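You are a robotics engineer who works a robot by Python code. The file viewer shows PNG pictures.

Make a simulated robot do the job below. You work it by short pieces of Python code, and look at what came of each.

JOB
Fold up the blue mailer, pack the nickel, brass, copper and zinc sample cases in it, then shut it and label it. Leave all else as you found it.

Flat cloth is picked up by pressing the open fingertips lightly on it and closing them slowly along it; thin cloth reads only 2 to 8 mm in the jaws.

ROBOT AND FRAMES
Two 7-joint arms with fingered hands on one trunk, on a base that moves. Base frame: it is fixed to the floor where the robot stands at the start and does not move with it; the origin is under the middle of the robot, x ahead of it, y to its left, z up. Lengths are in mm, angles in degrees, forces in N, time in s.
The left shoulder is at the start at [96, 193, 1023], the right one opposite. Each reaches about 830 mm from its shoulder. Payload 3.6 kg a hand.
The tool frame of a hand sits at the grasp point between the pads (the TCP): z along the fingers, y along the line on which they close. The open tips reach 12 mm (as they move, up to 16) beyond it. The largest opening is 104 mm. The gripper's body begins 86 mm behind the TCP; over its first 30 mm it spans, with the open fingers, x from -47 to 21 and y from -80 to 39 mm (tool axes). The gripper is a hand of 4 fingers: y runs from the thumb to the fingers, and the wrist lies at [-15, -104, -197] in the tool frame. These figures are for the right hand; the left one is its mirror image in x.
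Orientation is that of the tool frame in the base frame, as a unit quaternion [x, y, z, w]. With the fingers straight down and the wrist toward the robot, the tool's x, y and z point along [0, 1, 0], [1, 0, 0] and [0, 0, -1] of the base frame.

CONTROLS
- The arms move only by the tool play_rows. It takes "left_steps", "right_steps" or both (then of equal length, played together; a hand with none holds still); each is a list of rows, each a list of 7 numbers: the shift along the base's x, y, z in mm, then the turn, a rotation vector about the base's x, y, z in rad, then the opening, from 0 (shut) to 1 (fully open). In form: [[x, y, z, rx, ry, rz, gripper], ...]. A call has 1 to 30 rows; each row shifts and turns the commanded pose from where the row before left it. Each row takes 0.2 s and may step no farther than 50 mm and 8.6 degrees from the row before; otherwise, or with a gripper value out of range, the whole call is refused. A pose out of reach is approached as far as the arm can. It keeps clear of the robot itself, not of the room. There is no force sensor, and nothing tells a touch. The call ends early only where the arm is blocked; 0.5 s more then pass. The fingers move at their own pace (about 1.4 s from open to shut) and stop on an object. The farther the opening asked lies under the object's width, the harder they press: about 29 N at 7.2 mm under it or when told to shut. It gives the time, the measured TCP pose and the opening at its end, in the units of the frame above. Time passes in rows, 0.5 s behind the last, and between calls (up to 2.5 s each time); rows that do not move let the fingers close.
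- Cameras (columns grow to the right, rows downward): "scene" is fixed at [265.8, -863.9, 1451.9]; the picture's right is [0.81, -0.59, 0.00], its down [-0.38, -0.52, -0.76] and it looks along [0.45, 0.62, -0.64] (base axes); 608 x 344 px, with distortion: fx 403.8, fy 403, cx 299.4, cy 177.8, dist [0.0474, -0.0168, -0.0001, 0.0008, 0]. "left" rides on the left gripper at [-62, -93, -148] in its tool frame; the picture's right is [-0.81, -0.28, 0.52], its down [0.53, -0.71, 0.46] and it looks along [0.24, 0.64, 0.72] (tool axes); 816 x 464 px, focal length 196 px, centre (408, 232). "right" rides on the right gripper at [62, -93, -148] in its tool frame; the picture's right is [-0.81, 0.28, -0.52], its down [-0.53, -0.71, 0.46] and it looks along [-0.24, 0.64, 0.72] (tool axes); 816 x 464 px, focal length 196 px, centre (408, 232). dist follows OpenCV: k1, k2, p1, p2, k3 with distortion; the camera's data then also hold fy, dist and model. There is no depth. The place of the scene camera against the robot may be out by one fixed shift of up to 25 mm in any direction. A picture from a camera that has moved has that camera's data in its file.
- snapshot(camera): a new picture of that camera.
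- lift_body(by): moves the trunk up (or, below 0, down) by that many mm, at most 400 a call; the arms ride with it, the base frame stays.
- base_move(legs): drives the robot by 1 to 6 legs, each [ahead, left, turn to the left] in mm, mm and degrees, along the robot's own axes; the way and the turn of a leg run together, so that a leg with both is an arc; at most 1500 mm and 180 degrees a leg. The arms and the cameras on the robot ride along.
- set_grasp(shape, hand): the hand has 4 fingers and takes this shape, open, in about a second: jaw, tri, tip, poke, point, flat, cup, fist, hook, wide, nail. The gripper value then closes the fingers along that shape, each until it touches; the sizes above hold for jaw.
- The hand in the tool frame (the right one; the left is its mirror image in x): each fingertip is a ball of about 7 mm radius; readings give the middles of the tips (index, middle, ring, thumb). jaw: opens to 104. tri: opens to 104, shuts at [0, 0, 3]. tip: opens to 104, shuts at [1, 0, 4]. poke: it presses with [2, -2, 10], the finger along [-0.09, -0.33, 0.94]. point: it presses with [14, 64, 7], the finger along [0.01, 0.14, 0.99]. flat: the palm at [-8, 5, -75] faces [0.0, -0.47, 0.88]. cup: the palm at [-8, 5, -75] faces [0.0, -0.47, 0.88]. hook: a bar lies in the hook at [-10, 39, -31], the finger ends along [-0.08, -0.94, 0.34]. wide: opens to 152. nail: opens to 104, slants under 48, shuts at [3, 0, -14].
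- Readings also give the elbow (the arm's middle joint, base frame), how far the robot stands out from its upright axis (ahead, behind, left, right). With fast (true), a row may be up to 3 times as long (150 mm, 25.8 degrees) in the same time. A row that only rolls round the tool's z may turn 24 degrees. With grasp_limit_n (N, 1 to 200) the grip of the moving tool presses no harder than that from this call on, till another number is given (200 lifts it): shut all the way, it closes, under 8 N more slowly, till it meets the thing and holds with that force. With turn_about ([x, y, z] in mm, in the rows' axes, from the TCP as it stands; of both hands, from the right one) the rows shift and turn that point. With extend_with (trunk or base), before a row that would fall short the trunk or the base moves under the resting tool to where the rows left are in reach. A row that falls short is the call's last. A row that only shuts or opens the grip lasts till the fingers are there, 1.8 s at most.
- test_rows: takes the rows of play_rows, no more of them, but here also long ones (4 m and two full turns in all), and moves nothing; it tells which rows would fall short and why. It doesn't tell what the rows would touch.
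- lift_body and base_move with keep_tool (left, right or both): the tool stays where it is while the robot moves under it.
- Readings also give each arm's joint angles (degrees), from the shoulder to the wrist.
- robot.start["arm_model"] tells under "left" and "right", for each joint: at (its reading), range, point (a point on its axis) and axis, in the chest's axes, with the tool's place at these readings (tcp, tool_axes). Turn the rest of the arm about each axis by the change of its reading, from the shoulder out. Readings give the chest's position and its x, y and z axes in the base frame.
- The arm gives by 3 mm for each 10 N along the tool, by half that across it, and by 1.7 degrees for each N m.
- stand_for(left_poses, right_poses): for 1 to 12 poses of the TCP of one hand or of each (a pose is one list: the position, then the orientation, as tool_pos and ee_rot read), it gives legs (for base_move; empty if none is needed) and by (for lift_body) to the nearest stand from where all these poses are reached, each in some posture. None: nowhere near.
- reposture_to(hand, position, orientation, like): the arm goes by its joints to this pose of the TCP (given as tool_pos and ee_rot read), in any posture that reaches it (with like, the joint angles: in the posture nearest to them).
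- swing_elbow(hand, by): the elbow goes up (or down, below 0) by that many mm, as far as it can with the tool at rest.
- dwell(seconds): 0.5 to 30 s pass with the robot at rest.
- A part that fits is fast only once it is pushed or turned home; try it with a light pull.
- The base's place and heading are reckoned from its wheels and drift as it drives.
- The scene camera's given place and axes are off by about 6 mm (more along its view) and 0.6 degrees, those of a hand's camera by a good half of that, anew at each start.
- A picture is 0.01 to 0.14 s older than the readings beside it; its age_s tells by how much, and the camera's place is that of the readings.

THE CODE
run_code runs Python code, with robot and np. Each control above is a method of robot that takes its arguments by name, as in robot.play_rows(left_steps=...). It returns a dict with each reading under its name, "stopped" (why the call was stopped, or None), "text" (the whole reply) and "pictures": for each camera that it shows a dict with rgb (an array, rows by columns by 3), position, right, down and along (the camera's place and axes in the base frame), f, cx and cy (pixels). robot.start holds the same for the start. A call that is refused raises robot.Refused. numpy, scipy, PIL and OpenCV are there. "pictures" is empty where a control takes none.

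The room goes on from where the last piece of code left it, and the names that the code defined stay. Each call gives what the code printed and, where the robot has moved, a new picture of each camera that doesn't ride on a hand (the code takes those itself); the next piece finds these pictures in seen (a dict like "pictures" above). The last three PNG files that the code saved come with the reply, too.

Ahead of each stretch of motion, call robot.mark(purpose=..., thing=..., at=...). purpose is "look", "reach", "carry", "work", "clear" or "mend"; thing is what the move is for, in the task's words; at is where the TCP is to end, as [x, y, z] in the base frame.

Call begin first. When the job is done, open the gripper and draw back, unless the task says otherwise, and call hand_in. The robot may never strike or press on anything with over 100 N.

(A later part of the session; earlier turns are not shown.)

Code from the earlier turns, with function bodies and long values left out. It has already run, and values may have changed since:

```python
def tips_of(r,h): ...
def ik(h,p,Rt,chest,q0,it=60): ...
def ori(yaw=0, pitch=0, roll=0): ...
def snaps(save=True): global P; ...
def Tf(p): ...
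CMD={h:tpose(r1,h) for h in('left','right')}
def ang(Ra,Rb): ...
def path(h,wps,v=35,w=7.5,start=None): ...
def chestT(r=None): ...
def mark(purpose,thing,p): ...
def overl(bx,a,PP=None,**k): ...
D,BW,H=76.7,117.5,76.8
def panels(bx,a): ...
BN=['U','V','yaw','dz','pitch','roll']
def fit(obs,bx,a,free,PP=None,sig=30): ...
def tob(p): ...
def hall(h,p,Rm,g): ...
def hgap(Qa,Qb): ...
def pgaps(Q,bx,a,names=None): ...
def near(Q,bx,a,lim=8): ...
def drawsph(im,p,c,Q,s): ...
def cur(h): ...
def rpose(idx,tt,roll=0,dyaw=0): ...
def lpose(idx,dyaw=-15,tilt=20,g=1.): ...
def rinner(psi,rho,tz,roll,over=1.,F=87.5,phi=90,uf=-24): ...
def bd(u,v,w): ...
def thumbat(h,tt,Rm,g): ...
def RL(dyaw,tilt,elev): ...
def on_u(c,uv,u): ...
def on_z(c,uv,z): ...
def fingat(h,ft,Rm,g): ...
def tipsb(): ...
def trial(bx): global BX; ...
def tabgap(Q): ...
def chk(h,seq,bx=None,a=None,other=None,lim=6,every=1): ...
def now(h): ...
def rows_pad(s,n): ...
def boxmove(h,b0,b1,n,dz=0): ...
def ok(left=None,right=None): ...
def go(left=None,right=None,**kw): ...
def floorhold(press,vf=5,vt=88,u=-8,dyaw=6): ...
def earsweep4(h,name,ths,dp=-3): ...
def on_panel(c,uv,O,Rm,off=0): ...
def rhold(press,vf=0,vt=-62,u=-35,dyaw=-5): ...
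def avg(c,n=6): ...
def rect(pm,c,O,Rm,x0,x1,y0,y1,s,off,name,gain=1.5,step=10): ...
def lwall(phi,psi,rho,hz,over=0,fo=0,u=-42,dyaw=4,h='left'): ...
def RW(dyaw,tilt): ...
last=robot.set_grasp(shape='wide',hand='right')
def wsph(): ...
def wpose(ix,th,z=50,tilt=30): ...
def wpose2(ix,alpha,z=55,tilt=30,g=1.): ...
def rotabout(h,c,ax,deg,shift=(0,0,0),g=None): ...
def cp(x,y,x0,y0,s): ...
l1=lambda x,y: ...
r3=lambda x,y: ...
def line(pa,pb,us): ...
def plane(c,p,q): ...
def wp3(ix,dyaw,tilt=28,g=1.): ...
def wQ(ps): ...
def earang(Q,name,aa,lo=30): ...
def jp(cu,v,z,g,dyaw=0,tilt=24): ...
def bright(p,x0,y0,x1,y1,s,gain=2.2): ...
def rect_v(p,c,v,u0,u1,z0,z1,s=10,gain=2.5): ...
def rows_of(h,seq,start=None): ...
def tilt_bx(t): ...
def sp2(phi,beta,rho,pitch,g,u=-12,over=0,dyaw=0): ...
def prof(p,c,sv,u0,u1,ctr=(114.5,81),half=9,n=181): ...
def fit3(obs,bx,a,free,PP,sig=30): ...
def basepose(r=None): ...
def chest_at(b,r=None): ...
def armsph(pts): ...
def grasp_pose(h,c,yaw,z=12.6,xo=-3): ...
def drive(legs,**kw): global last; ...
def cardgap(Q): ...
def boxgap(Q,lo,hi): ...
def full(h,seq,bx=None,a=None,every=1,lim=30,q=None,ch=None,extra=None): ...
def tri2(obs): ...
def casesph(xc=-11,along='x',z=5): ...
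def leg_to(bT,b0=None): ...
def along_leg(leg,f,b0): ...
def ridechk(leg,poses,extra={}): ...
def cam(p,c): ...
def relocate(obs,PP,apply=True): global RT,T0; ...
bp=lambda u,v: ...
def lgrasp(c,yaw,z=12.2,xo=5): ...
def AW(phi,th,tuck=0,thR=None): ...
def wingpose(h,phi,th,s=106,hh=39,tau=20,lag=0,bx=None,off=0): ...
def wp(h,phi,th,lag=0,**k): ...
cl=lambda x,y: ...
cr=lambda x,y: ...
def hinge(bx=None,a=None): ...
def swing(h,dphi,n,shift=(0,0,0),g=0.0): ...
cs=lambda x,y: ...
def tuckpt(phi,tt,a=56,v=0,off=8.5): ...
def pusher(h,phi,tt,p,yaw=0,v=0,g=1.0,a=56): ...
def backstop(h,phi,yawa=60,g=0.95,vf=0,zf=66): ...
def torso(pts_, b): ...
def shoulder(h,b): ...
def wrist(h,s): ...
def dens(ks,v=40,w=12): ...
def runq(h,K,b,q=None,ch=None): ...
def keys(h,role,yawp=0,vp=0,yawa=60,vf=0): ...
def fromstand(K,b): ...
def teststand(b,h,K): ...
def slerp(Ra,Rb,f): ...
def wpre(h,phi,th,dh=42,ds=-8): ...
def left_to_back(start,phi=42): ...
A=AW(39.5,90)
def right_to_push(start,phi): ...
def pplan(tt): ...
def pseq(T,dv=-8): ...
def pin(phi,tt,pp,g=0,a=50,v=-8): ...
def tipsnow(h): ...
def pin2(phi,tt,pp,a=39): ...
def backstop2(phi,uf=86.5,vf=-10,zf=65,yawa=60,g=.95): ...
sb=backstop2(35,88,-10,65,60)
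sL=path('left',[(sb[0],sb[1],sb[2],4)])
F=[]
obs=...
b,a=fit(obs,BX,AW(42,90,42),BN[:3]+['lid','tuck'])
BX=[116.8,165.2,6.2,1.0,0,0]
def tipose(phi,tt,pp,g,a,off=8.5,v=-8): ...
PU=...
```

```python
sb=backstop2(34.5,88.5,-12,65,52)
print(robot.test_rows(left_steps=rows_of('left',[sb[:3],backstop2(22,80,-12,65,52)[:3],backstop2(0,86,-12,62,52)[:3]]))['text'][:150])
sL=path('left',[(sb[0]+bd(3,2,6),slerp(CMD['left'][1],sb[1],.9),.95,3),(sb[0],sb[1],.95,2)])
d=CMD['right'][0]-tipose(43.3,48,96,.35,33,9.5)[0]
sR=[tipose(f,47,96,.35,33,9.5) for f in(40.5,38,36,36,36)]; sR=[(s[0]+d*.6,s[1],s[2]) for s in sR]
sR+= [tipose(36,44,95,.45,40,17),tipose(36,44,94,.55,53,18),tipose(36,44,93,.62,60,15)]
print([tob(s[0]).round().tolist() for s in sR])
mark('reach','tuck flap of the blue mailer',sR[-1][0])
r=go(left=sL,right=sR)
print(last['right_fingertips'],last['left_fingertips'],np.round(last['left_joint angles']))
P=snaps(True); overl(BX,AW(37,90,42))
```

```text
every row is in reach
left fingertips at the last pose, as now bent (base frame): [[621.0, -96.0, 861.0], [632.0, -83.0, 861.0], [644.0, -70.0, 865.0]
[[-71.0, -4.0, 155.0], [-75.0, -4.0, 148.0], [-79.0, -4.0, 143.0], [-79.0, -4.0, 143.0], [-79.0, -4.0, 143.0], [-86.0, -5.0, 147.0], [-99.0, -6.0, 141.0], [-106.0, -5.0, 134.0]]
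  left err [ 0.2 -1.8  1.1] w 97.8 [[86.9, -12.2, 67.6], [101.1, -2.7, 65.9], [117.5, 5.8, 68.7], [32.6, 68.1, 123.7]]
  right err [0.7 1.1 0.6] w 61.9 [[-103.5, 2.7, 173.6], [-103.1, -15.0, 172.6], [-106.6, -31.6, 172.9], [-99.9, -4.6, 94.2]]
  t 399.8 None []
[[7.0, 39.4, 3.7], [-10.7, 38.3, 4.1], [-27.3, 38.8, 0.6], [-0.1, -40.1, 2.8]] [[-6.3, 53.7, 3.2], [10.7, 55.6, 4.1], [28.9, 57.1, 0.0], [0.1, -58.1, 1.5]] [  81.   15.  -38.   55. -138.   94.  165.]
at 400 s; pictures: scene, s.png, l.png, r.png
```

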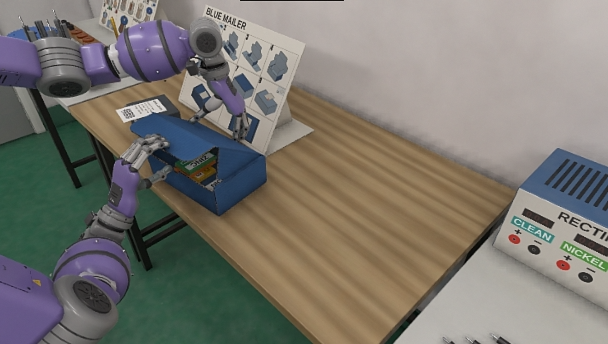

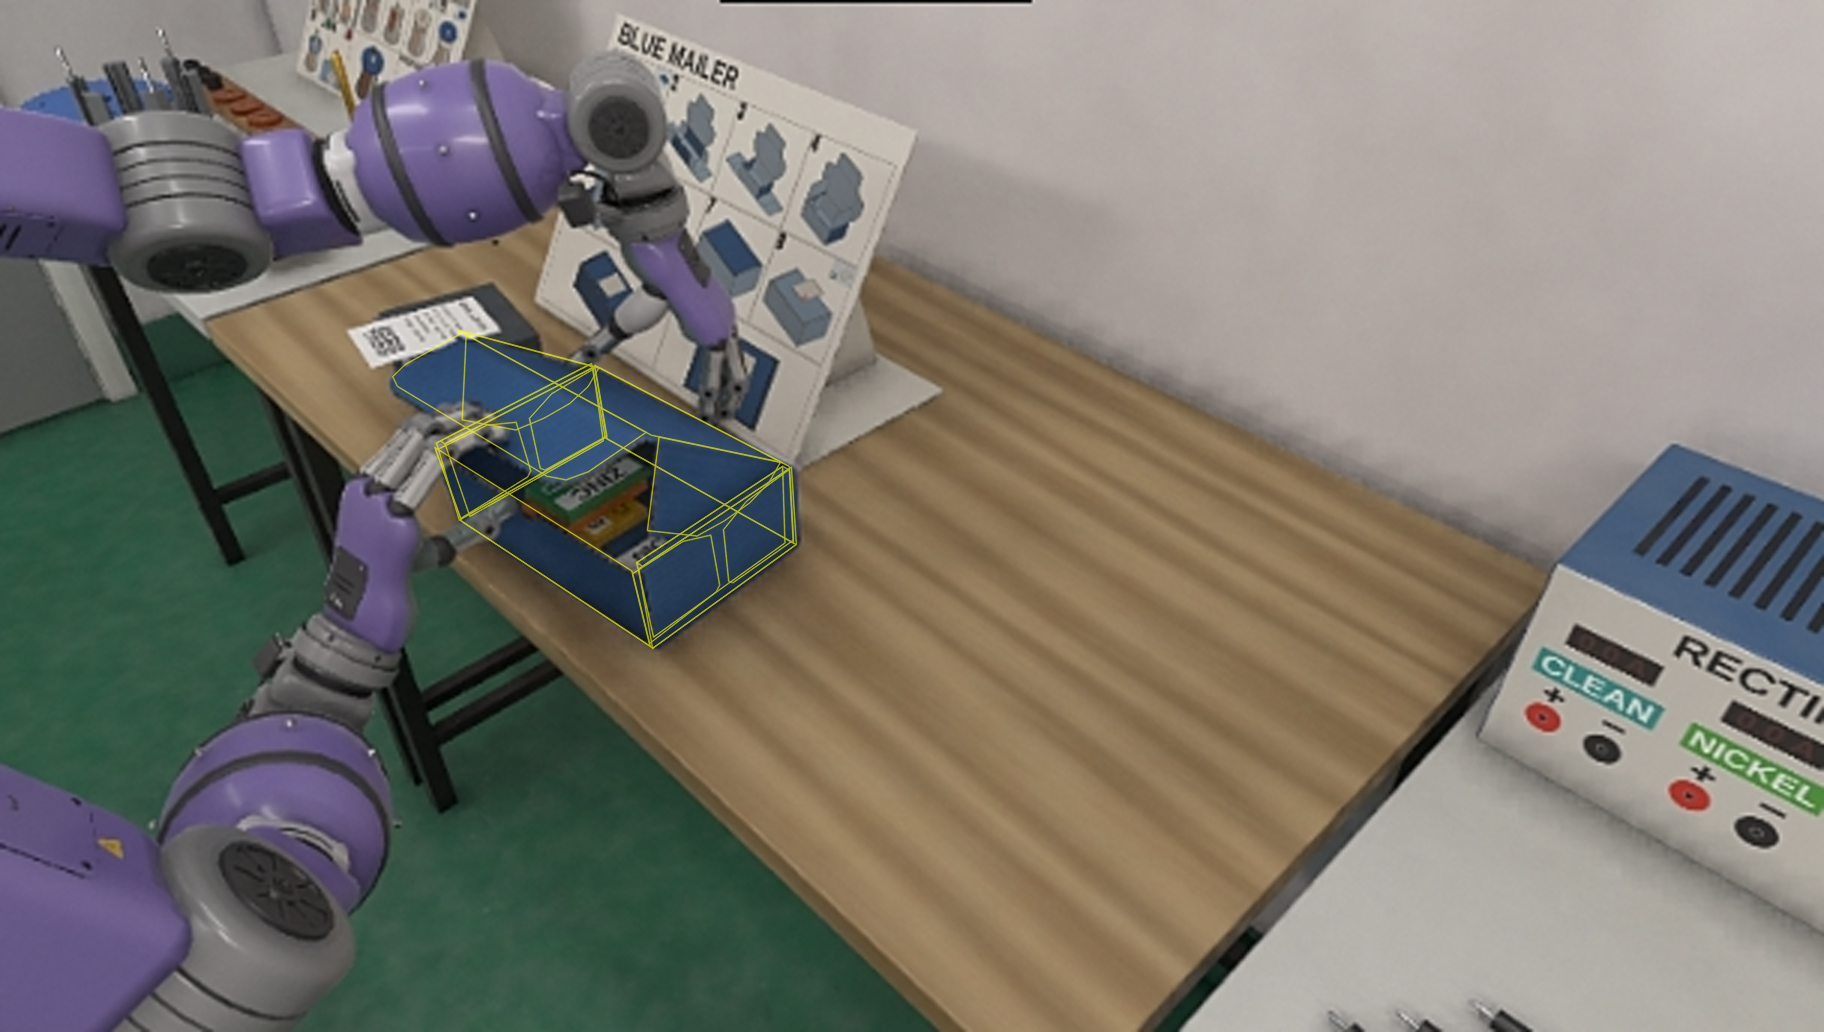

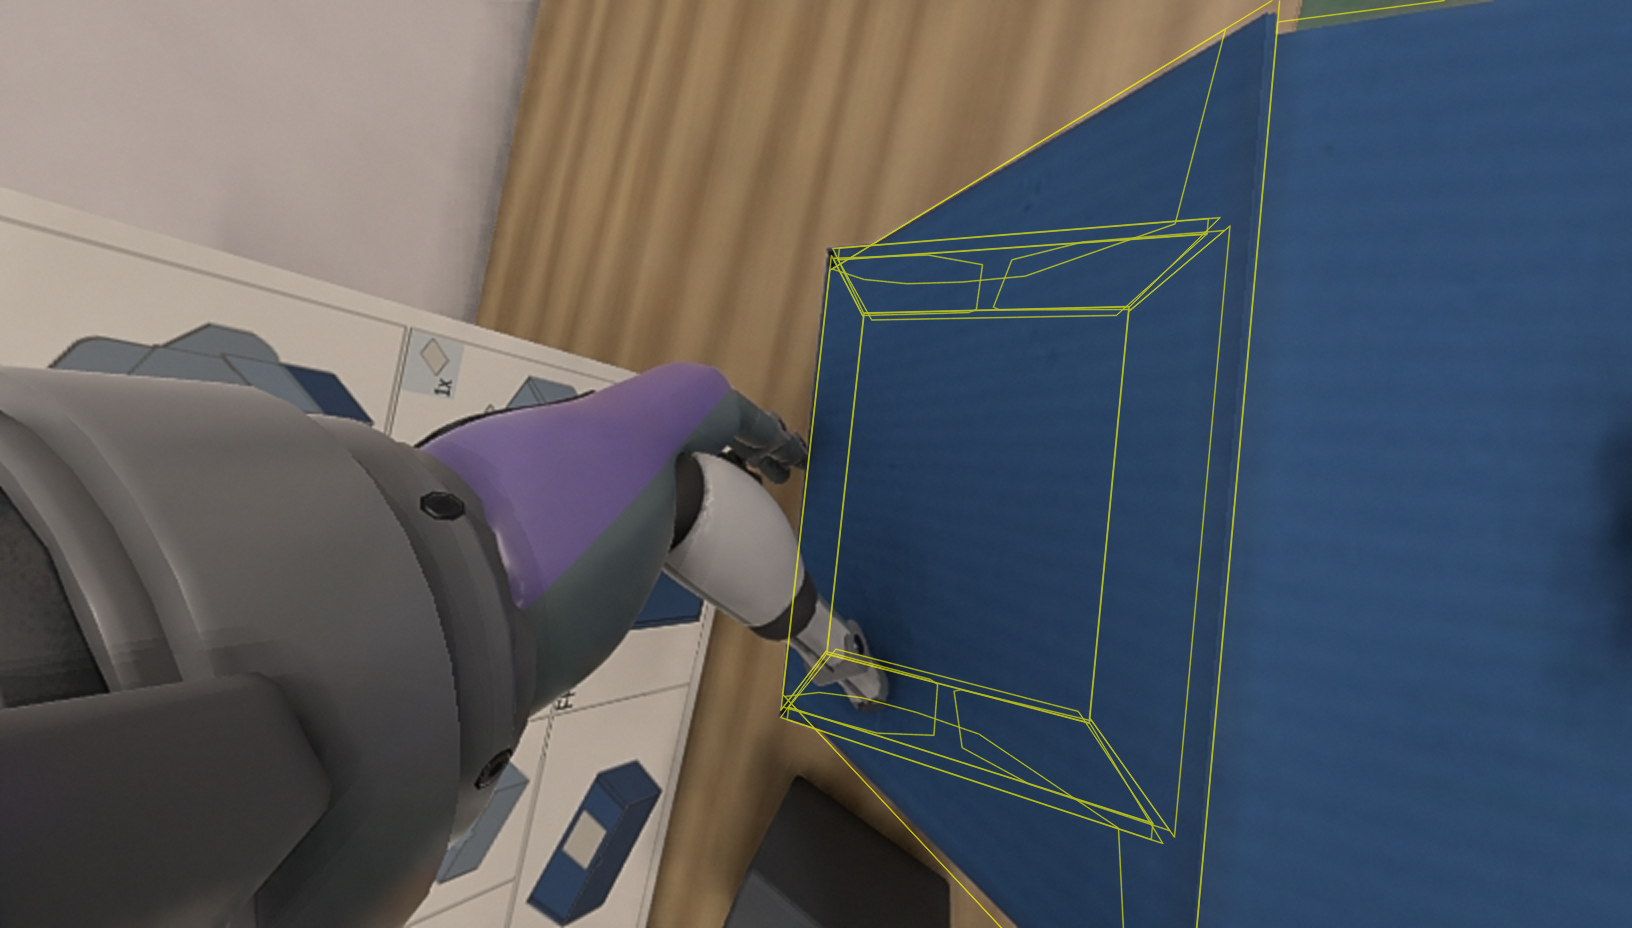

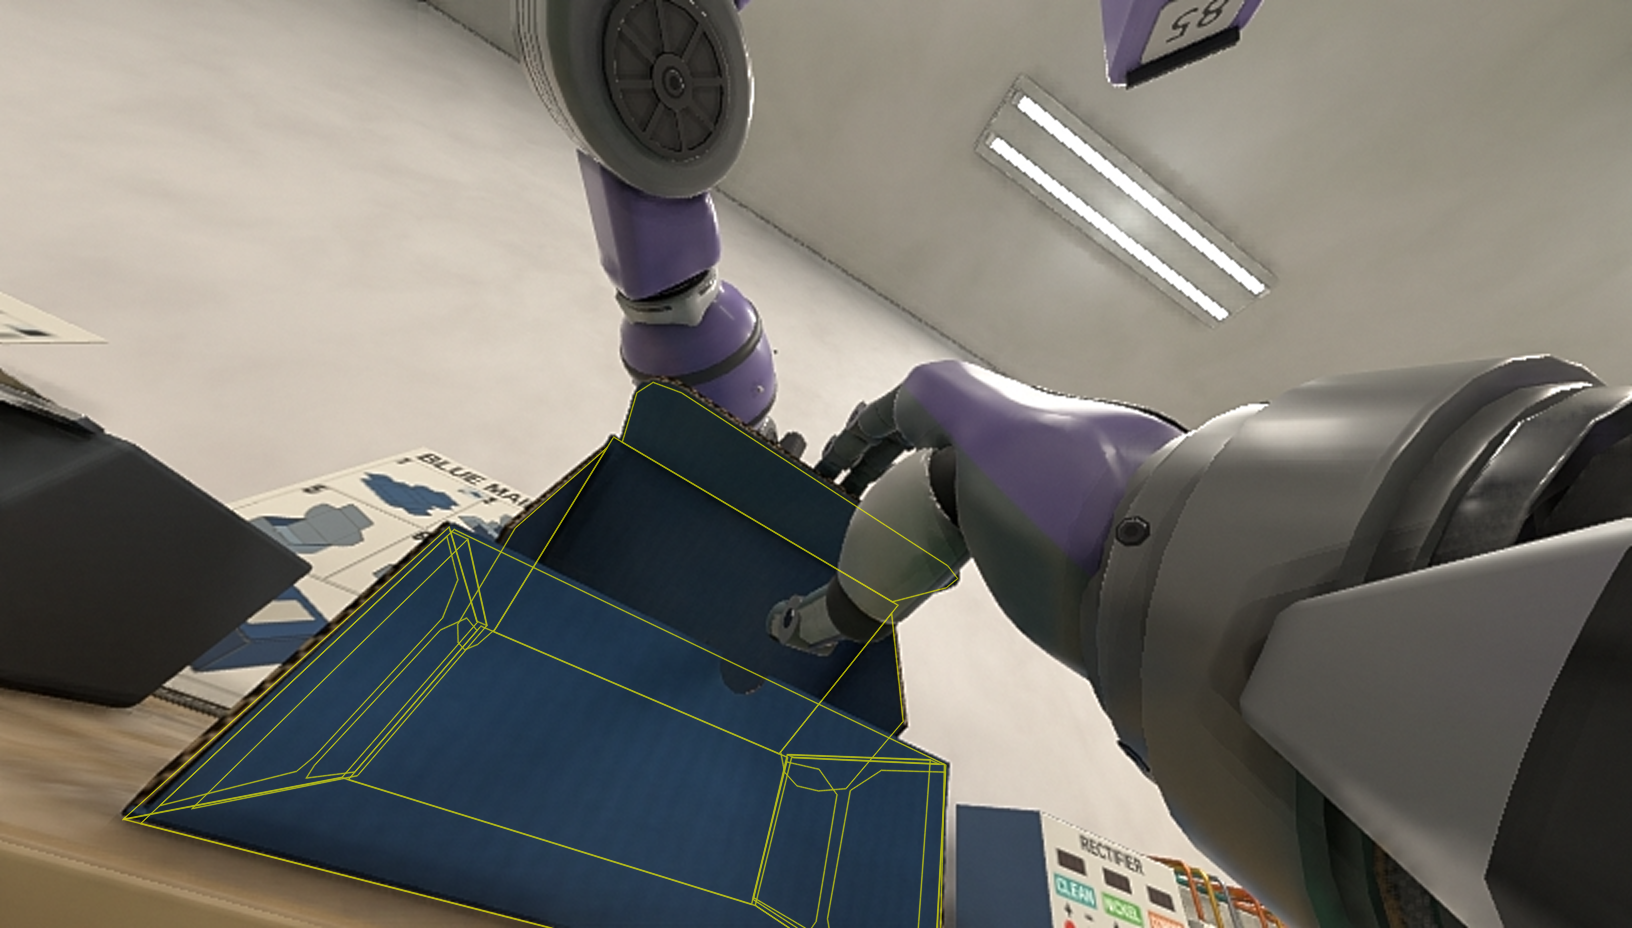

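```python
pl,Rl=CMD['left']
def pushrow(phi,tt,pp,a,N,g=.62):
    s=tipose(phi,tt,pp,g,a); n=tuckpt(phi,tt)[1][:,2]; return s[0]+n*0.4*N,s[1],g
PU=[(36,47,92,61,1.5,0),(36,56,90,60.5,4,0),(36,65,88,59.5,7,1),(35.5,74,85,58.5,10,2),(35,82,82,57.5,12,3.5)]
sR=[pushrow(*u[:5]) for u in PU]; sL=[(pl+bd(-u[5],0,0),Rl,.95) for u in PU]
for u,s in zip(PU,sR): print(tob(s[0]).round(),near(hall('right',*s),BX,AW(u[0],90,u[1]),14))
mark('work','tuck flap of the blue mailer',pushrow(33,105,70,55,16)[0])
r=go(left=sL,right=sR)
print(last['right_fingertips'],last['left_fingertips'])
P=snaps(True); overl(BX,AW(35,90,82))
```

```text
[-106.   -5.  123.] {'F': 13.2, 'tuck': -0.6}
[-106.   -6.  113.] {'F': 13.8, 'tuck': -1.7}
[-102.   -6.  103.] {'F': 12.7, 'tuck': -2.9}
[-99.  -6.  94.] {'F': 11.9, 'tuck': -4.1}
[-95.  -5.  86.] {'F': 10.5, 'tuck': -5.0}
  left err [-0.1 -1.7 -0.9] w 94.8 [[85.3, -10.8, 65.0], [96.6, -0.8, 65.8], [107.5, 10.9, 71.9], [30.6, 66.5, 118.0]]
  right err [-1.6  2.   0.9] w 63.9 [[-88.0, 3.6, 125.9], [-87.5, -14.9, 126.8], [-91.0, -30.7, 125.8], [-99.4, -3.7, 46.0]]
  t 401.3 None []
[[7.0, 39.4, 3.7], [-11.5, 40.3, 4.0], [-27.3, 38.8, 0.6], [-0.1, -41.3, 2.8]] [[-4.0, 54.2, 3.8], [11.1, 53.1, 3.6], [26.9, 47.9, -0.5], [0.7, -54.2, 3.2]]
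at 401 s; pictures: scene, s.png, l.png, r.png
```

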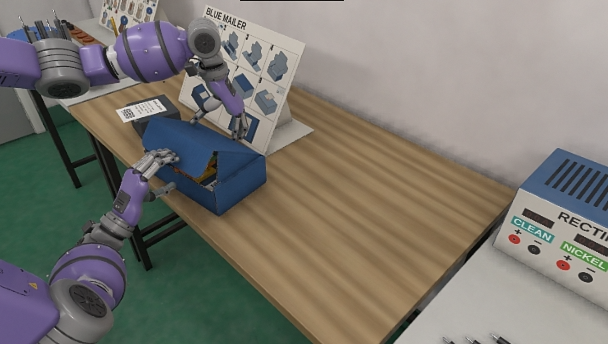

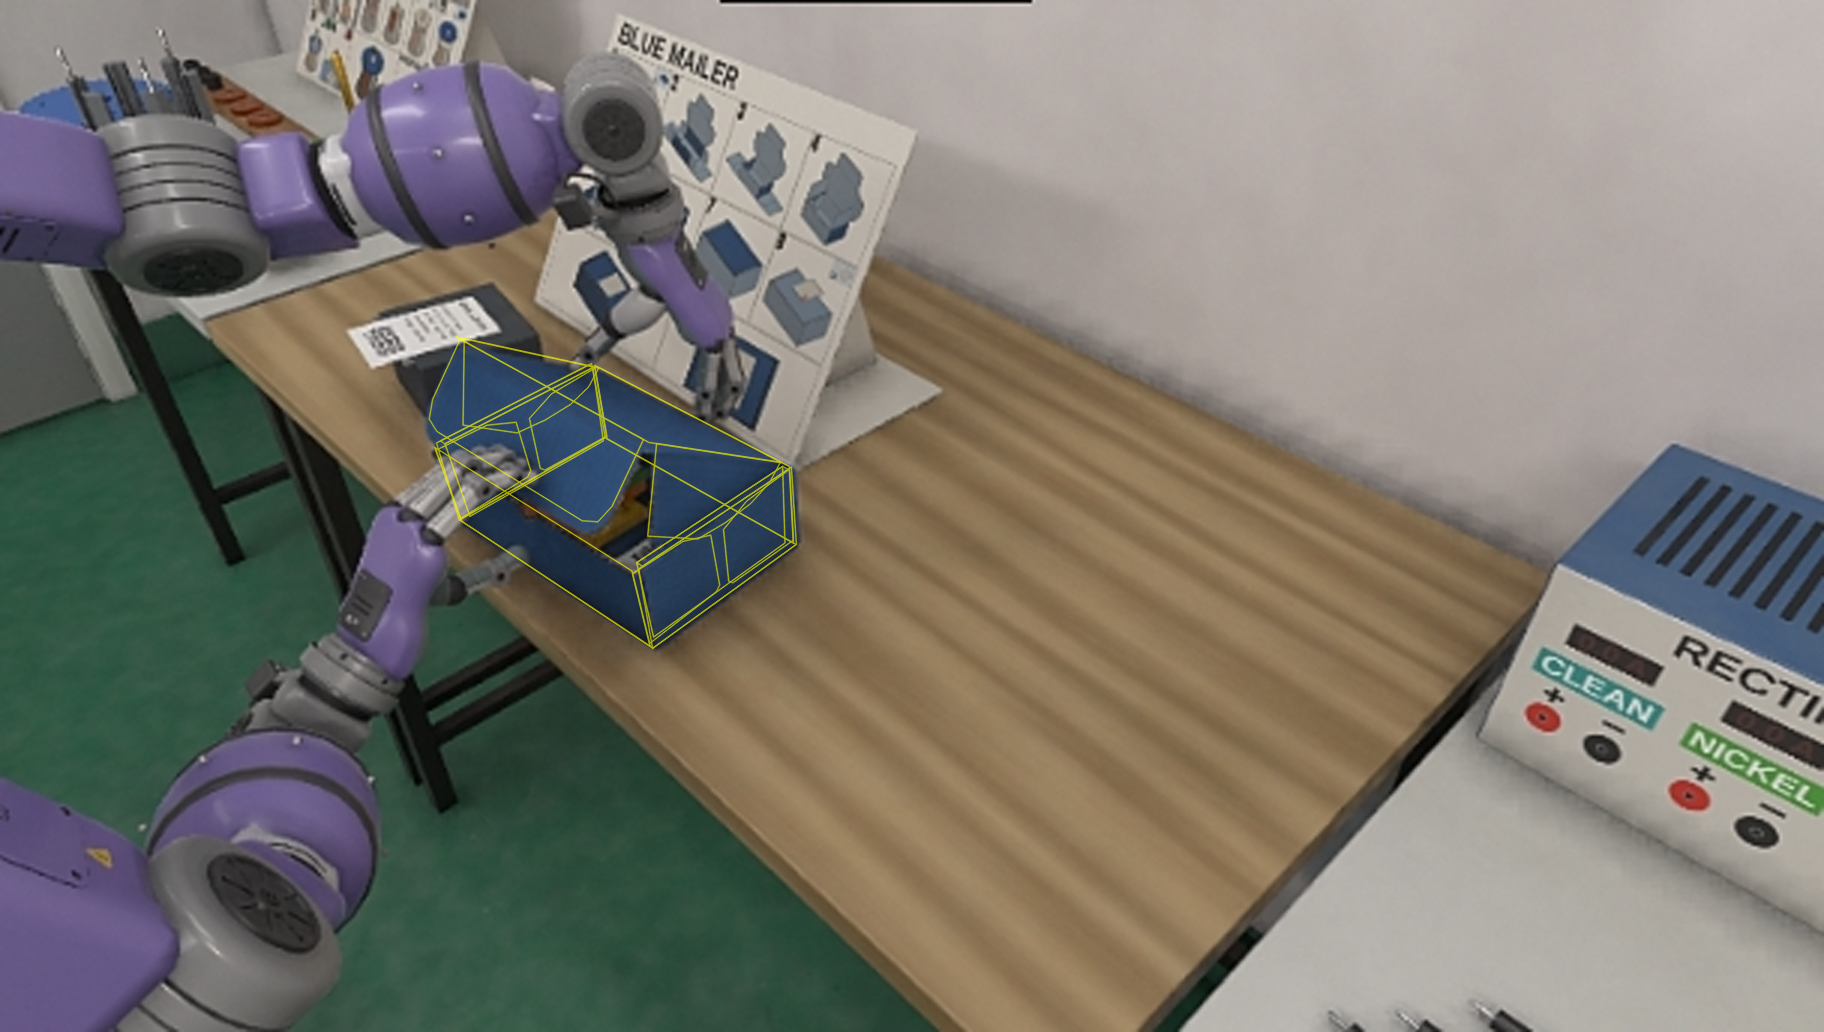

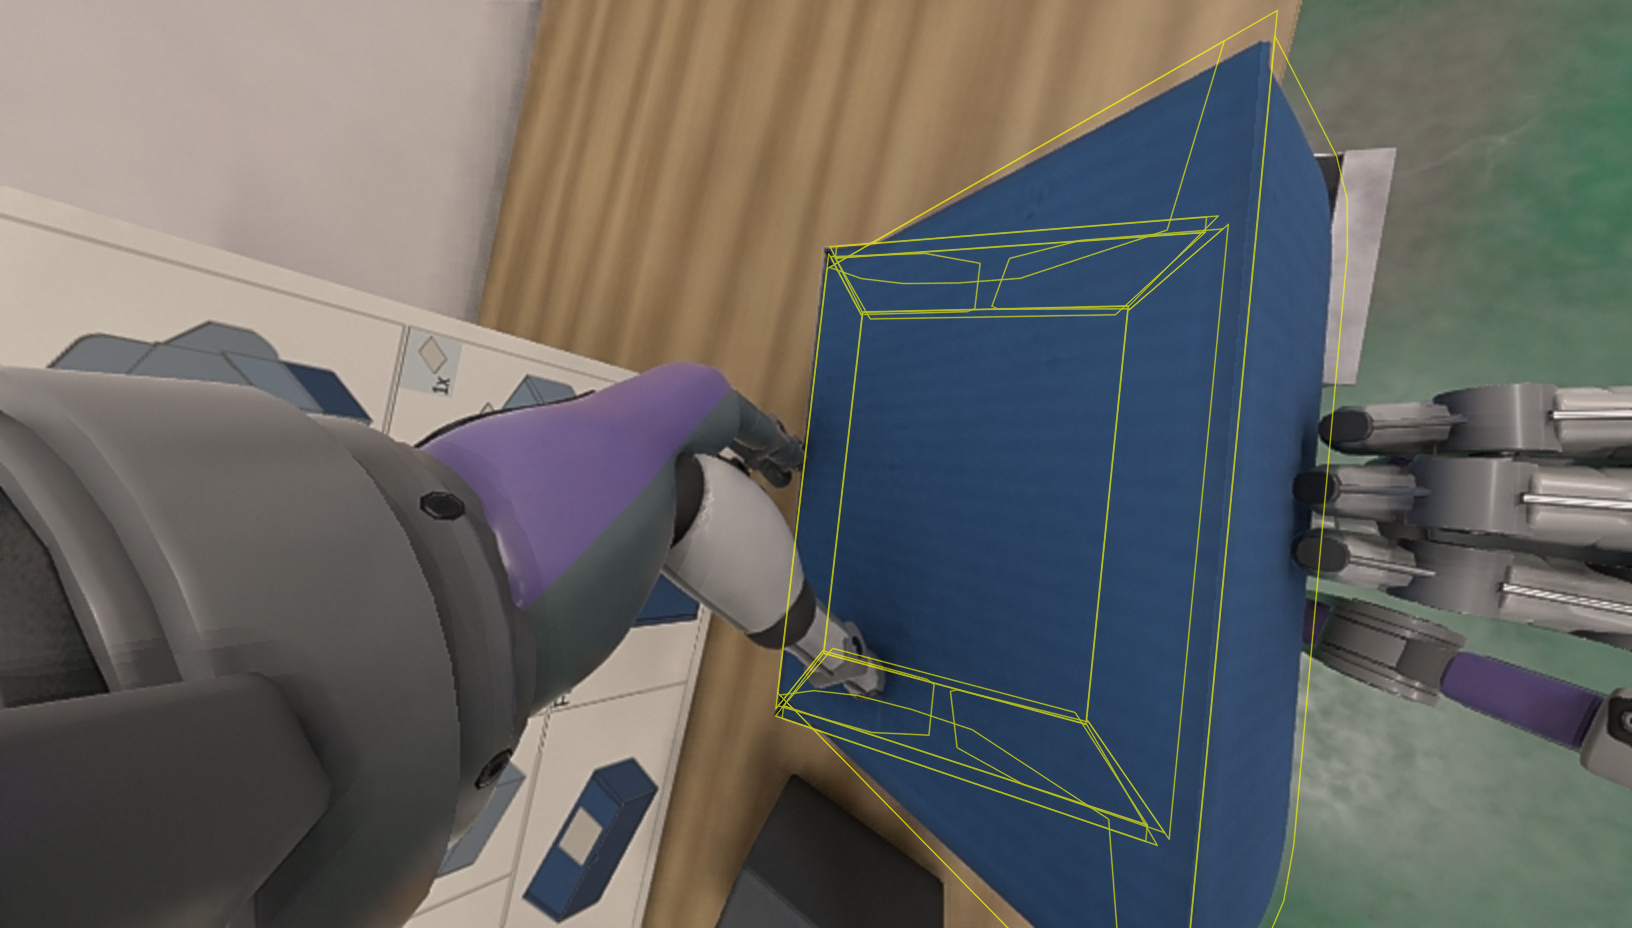

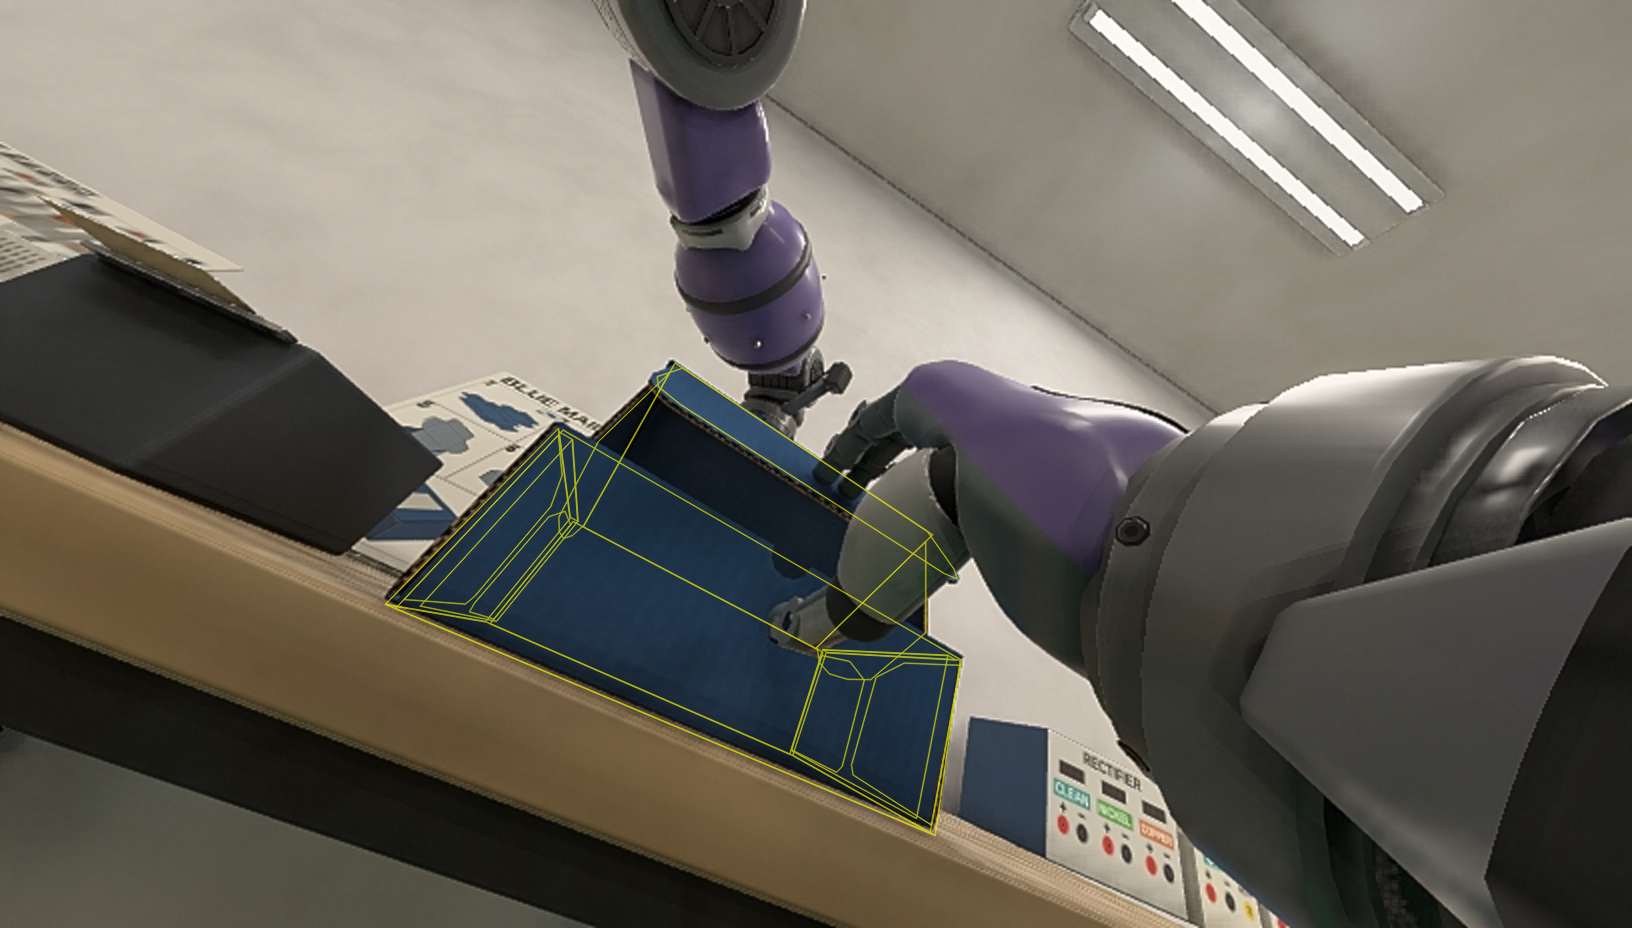

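```python
obs=[('left','lid',3,(1266,42)),('left','oR',(77,-79),(826,248)),('left','oL',(77,79),(779,714)),('right','lid',2,(671,361)),('right','tuck',3,(650,379)),('right','tuck',6,(956,581)),('scene','tuck',6,(600,529)),('scene','lid',3,(654,453)),
('right','base',(-78,-119),(935,833)),('right','base',(-78,119),(385,602))]
b,a=fit(obs,BX,AW(33,90,80),BN[:3]+['lid','tuck']); print('phi',180-a['B']-a['lid'])
O,Rm=panels(b,a)[1]['tuck']; print(((Tf(tips_of(last,'right'))-O)@Rm).round(1))
PU=[(33,89,79,54,14,5),(32.5,96,75,53,15,6.5),(32,103,71,52,16,8)]
sR=[pushrow(*u[:5]) for u in PU]; sL=[(pl+bd(-u[5],0,0),Rl,.95) for u in PU]
for u,s in zip(PU,sR): print(tob(s[0]).round(),near(hall('right',*s),BX,AW(u[0],90,u[1]),14),round(tabgap(hall('right',*s))))
r=go(left=sL,right=sR)
print(last['right_fingertips'],last['left_fingertips'])
P=snaps(True); overl(BX,AW(32,90,103))
```

```text
fit [118.2, 166.1, 6.5, 1.0, 0.0, 0.0] {'F': 87, 'B': 89.3, 'lid': 58.4, 'oL': 90, 'wL': 90, 'eBL': 90, 'eFL': 90, 'sL': 90, 'iL': 90, 'eFR': 90, 'eBR': 90, 'oR': 90, 'sR': 90, 'iR': 90, 'wR': 90, 'tuck': 76.5} res [0.5, 0.8, 4.2, 2.3, 4.0, 2.7, 2.2, 2.5, 0.9, 3.2]
phi 32.30961602779742
[[ 52.7   3.4  -5.4]
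 [ 51.8 -15.1  -5.8]
 [ 55.1 -30.9  -7.7]
 [116.6  -3.8  43.8]]
[-91.  -5.  79.] {'F': 8.5, 'tuck': -5.8} 31
[-87.  -5.  76.] {'F': 8.1, 'tuck': -6.2} 28
[-84.  -6.  73.] {'F': 7.2, 'tuck': -6.6} 27
  left err [ 0.3 -0.4  0.6] w 95.4 [[84.2, -12.1, 64.9], [94.0, -1.3, 65.8], [108.5, 6.8, 69.6], [24.6, 68.5, 121.4]]
  right err [-1.7  1.4  0.7] w 62.3 [[-67.9, 1.1, 111.4], [-69.1, -14.8, 106.9], [-72.3, -31.4, 110.7], [-96.1, -4.2, 34.2]]
  t 402.5 None []
[[5.2, 40.9, 4.4], [-10.7, 36.2, 4.8], [-27.3, 38.8, 0.6], [-0.1, -41.3, 2.8]] [[-3.5, 58.4, 3.4], [10.9, 55.9, 3.8], [27.3, 56.4, -0.7], [-0.1, -56.6, 2.4]]
at 402 s; pictures: scene, s.png, l.png, r.png
```

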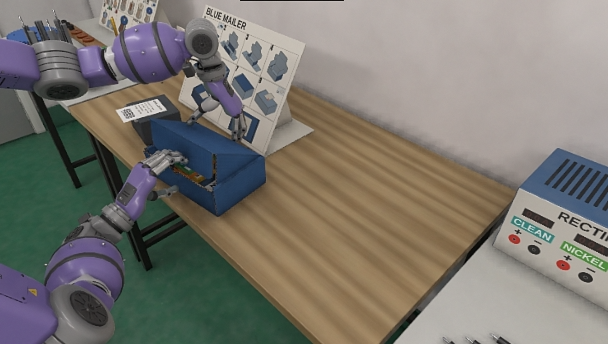

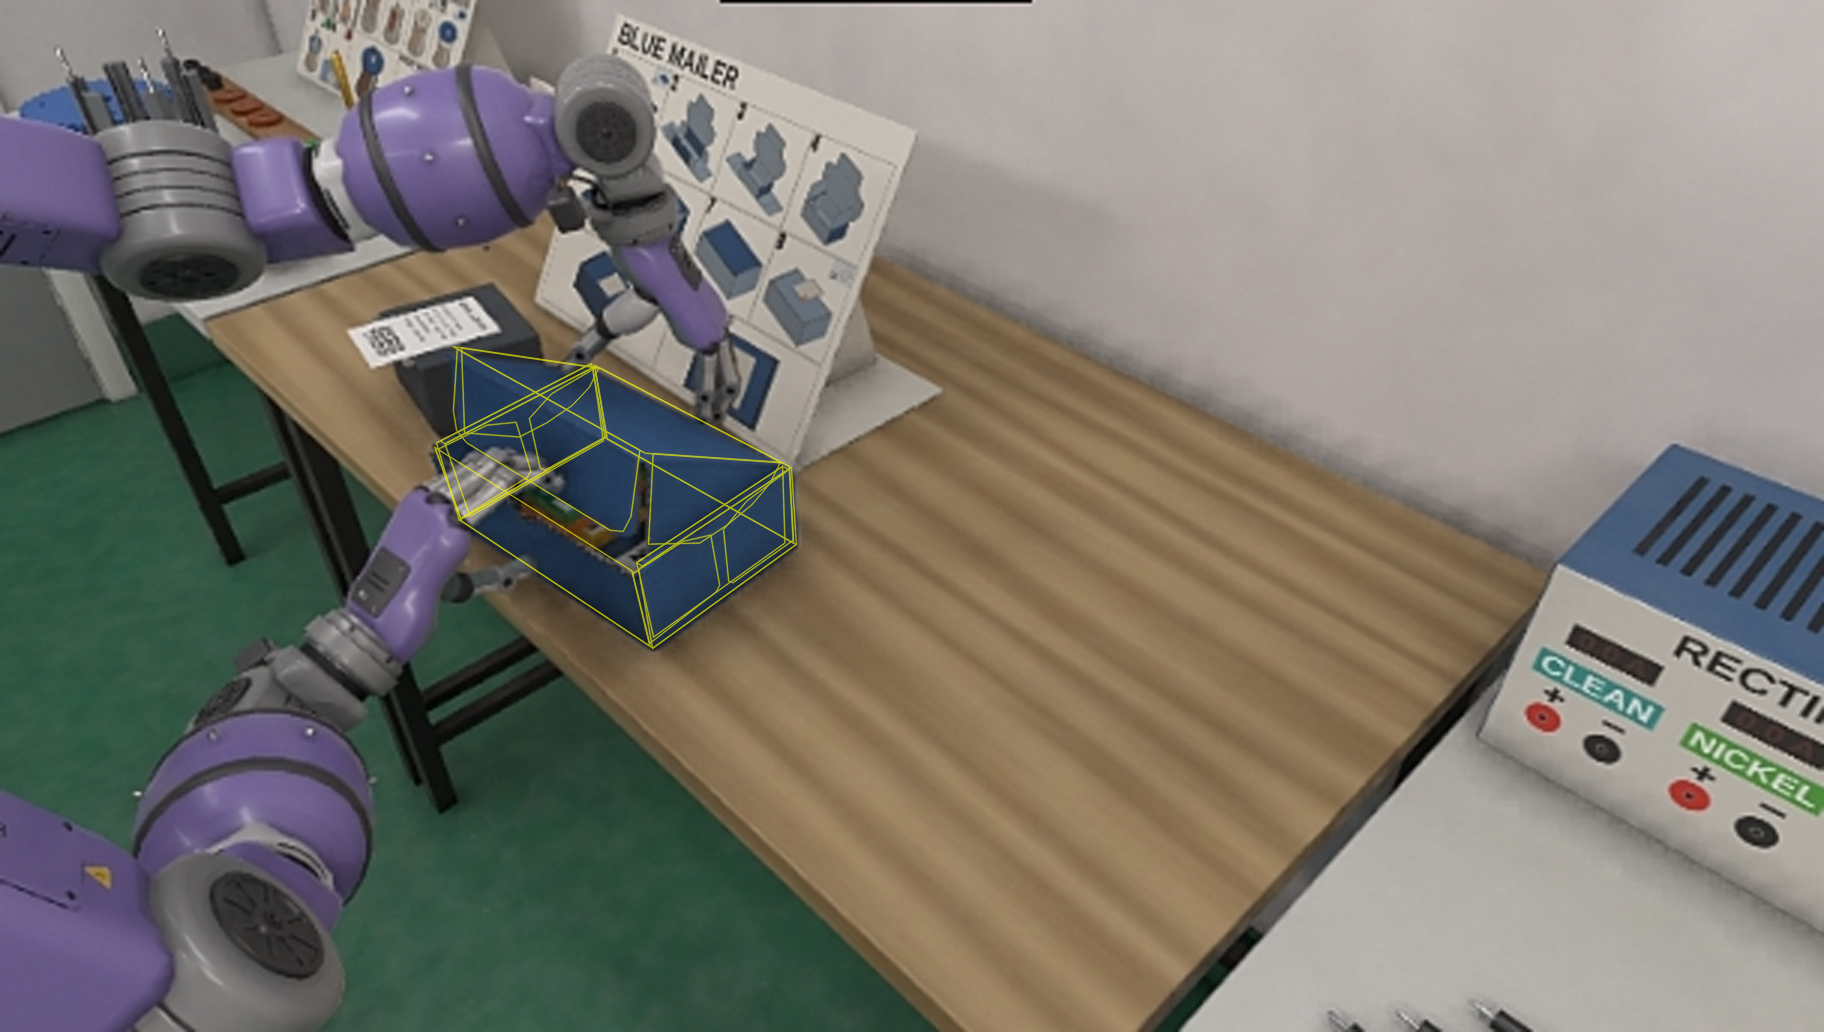

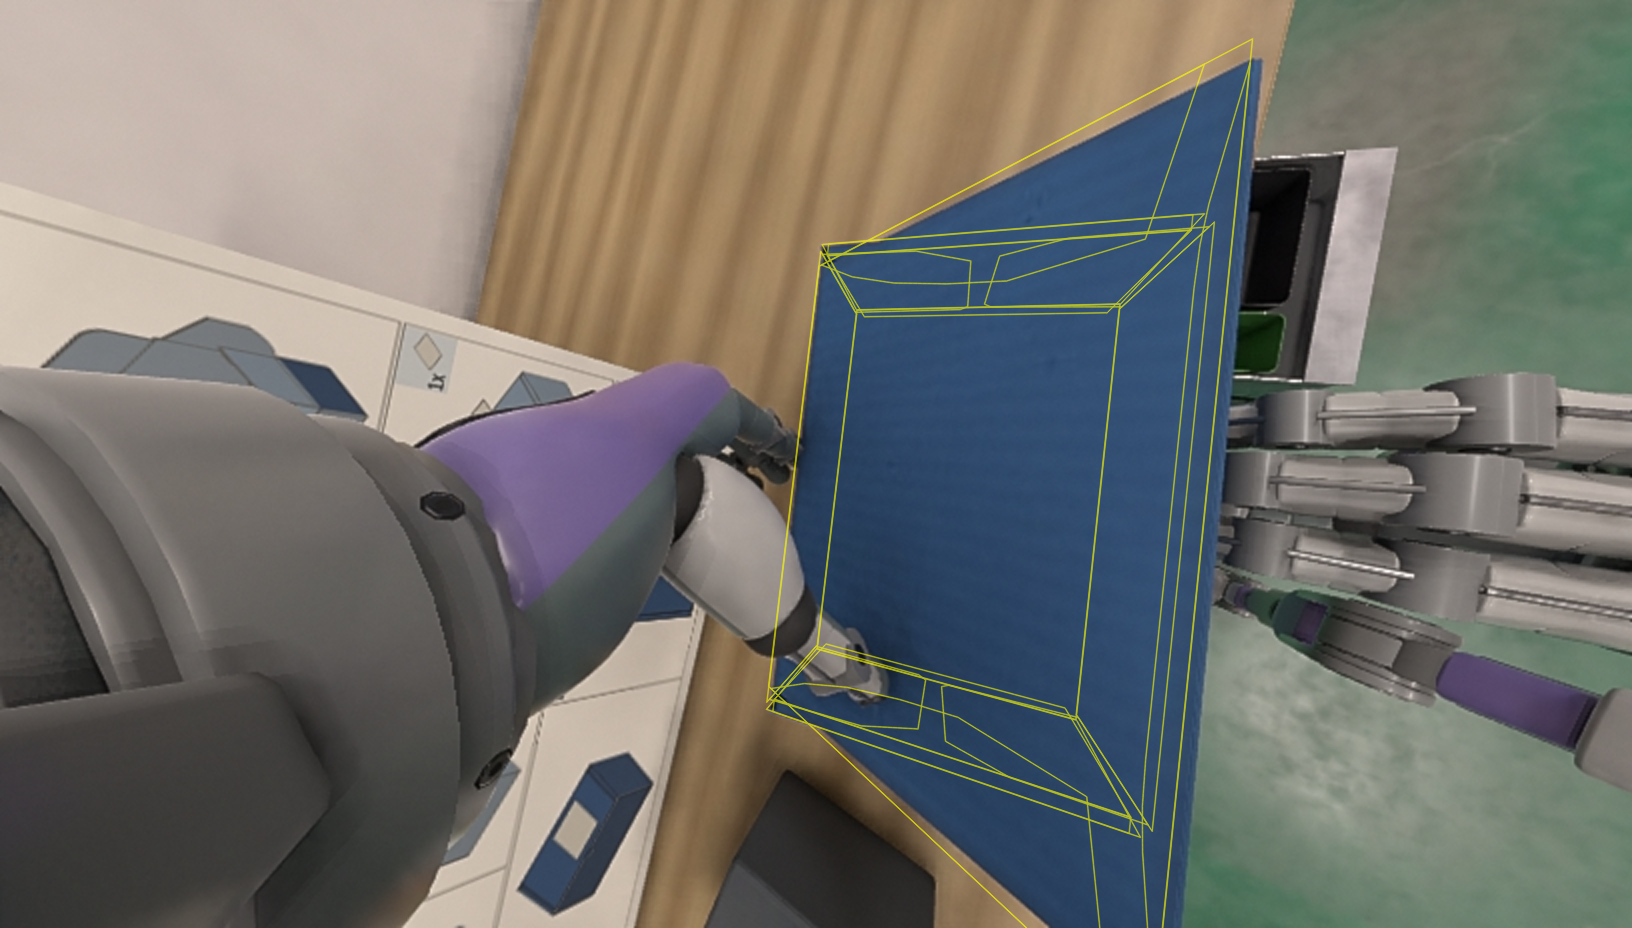

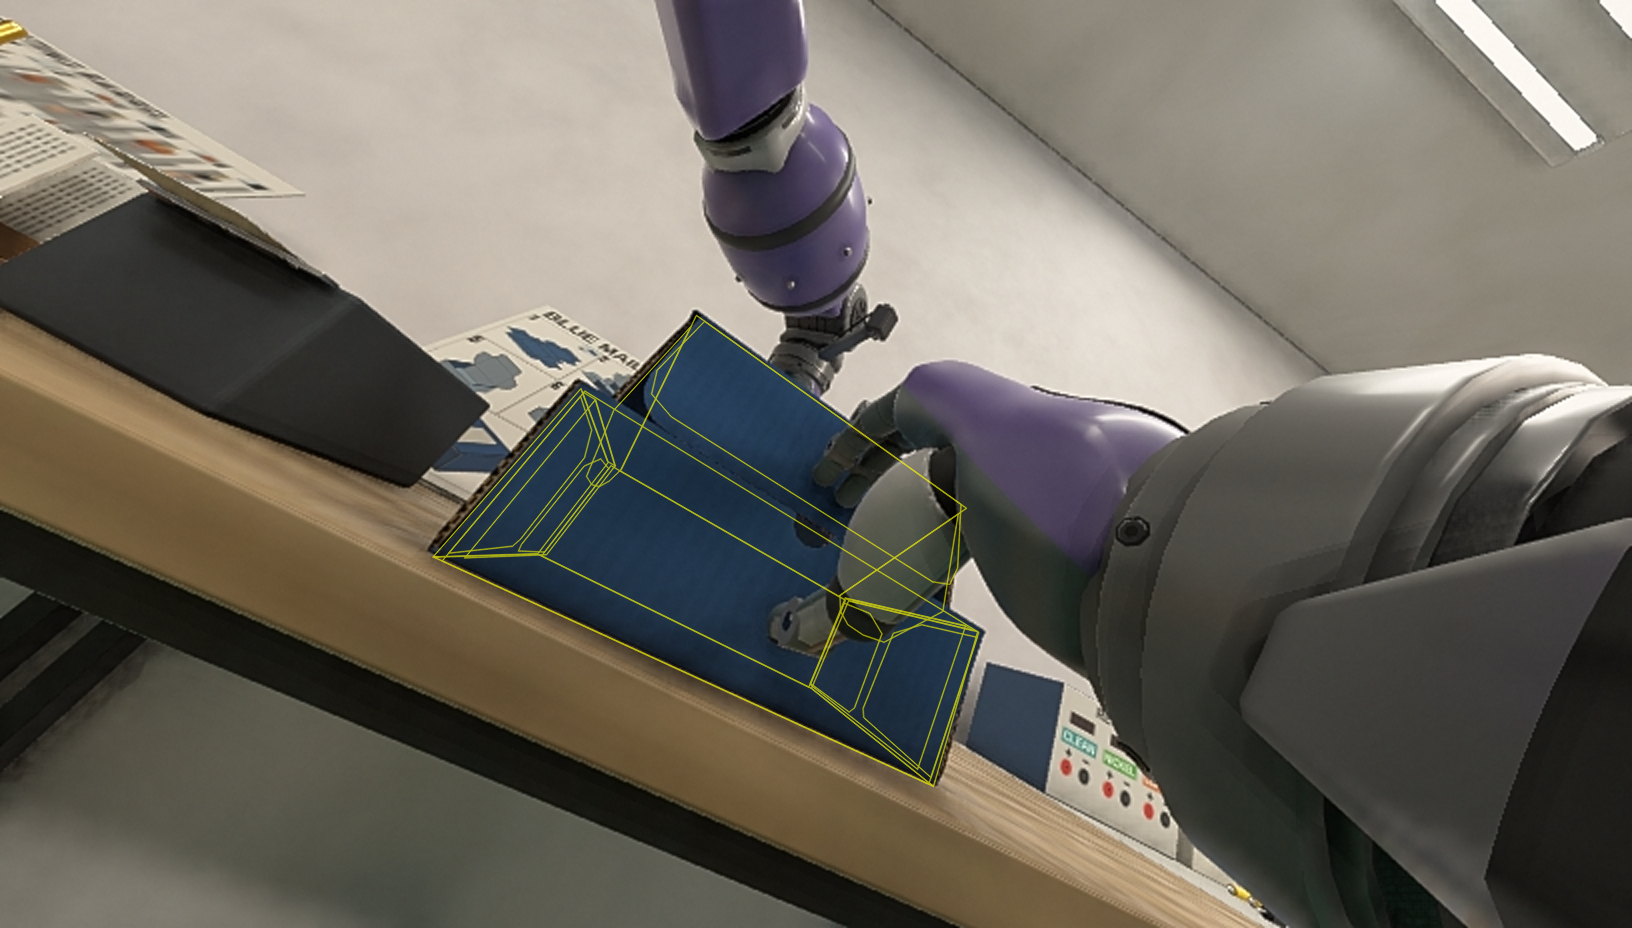

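```python
obs=[('left','lid',3,(1257,59)),('left','oR',(77,-79),(822,245)),('left','oL',(77,79),(769,709)),('right','lid',2,(696,311)),('right','tuck',3,(649,410)),('scene','tuck',6,(628,538)),('scene','lid',3,(651,459)),
('right','base',(-78,-119),(937,786)),('right','base',(-78,119),(427,551)),('right','F',(-H,-116),(985,632)),('right','F',(-H,116),(578,380))]
b,a=fit(obs,BX,AW(31,90,105),BN[:3]+['lid','tuck','F']); PH=180-a['B']-a['lid']; print('phi',PH)
O,Rm=panels(b,a)[1]['tuck']; tp=((Tf(tips_of(last,'right'))-O)@Rm); print(tp.round(1))
BX=list(b); A['F']=a['F']
print('tip',tob(O+Rm@[69,0,-1.5]).round(1),'wall top',tob(panels(b,a)[0]['F'][2]).round(1))
aa=float(tp[:2,0].mean()); p0=CMD['right'][0]; m0=tipose(PH,a['tuck'],71,.62,aa)[0]
ufl=tob(CMD['left'][0]+CMD['left'][1]@[-6,56.4,3.5]); print('left index cmd',ufl.round(1))
sR=[];sL=[]
for phi,tt,pp,pl_ in[(28.5,104,70,27),(26.5,102,69,24),(24.5,99.5,68,21),(24.5,99.5,68,18),(24.5,99.5,68,15)]:
    m,Rt,g=tipose(phi,tt,pp,.62,aa); sR.append((p0+m-m0,Rt,g)); sL.append(backstop2(pl_,ufl[0],ufl[1],65,52)[:3])
    print(tob(sR[-1][0]).round(),near(hall('right',*sR[-1]),BX,AW(phi,90,tt),14),round(tabgap(hall('right',*sR[-1]))),tob(sR[-1][0]+Rt@[-10.7,36.2,4.8]).round(),tob(sL[-1][0]).round())
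print(tob(CMD['left'][0]).round(),ang(CMD['left'][1],sL[0][1]),ok(sL,sR))
```

```text
fit [115.7, 165.5, 6.5, 1.0, 0.0, 0.0] {'F': 84.3, 'B': 89.3, 'lid': 60.8, 'oL': 90, 'wL': 90, 'eBL': 90, 'eFL': 90, 'sL': 90, 'iL': 90, 'eFR': 90, 'eBR': 90, 'oR': 90, 'sR': 90, 'iR': 90, 'wR': 90, 'tuck': 108.5} res [0.6, 0.5, 2.1, 3.3, 3.7, 1.0, 3.2, 1.3, 2.3, 1.5, 2.3]
phi 29.866855465540098
[[ 44.1   1.   -7.1]
 [ 48.8 -14.9  -7.5]
 [ 45.7 -31.4 -11.5]
 [125.3  -4.1 -19.6]]
tip [-66.2   0.   85.9] wall top [-84.3 114.6  78.9]
left index cmd [ 81.5 -12.8  65. ]
[-87.  -5.  72.] {'F': 10.1, 'tuck': -2.6} 25 [-70. -16. 104.] [56. 29. 93.]
[-90.  -5.  67.] {'tuck': -2.6} 21 [-73. -16.  99.] [56. 30. 92.]
[-94.  -5.  63.] {'F': 12.9, 'tuck': -2.6} 17 [-76. -16.  95.] [55. 31. 90.]
[-94.  -5.  63.] {'F': 12.9, 'tuck': -2.6} 17 [-76. -16.  95.] [55. 31. 89.]
[-94.  -5.  63.] {'F': 12.9, 'tuck': -2.6} 17 [-76. -16.  95.] [54. 32. 87.]
[57. 29. 95.] 2.611480840965251 True
at 402 s; pictures: scene
```

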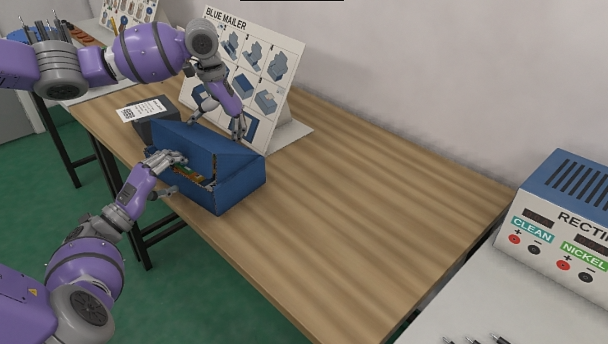

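```python
mark('work','lid of the blue mailer',sL[-1][0])
r=go(left=sL,right=sR)
print(last['right_fingertips'],last['left_fingertips'],np.round(last['left_joint angles']))
P=snaps(True); overl(BX,AW(20,90,99))
```

```text
left err [ 0.7 -2.3  4. ] w 101.5 [[81.4, -15.8, 67.8], [95.5, -3.6, 68.5], [110.5, 5.6, 71.4], [20.1, 73.9, 109.6]]
  right err [-1.5  1.6  0. ] w 61.9 [[-76.1, 2.7, 97.5], [-77.3, -14.7, 97.1], [-79.8, -30.9, 99.1], [-107.9, -4.4, 23.9]]
  t 404.0 None []
[[6.3, 38.9, 4.7], [-11.1, 38.0, 3.7], [-27.3, 38.8, 0.6], [-0.1, -41.3, 2.8]] [[-7.7, 56.8, 4.0], [10.9, 55.9, 3.8], [28.4, 57.0, 0.4], [0.3, -59.3, 1.7]] [  72.   21.  -34.   72. -137.   90.  170.]
at 404 s; pictures: scene, s.png, l.png, r.png
```

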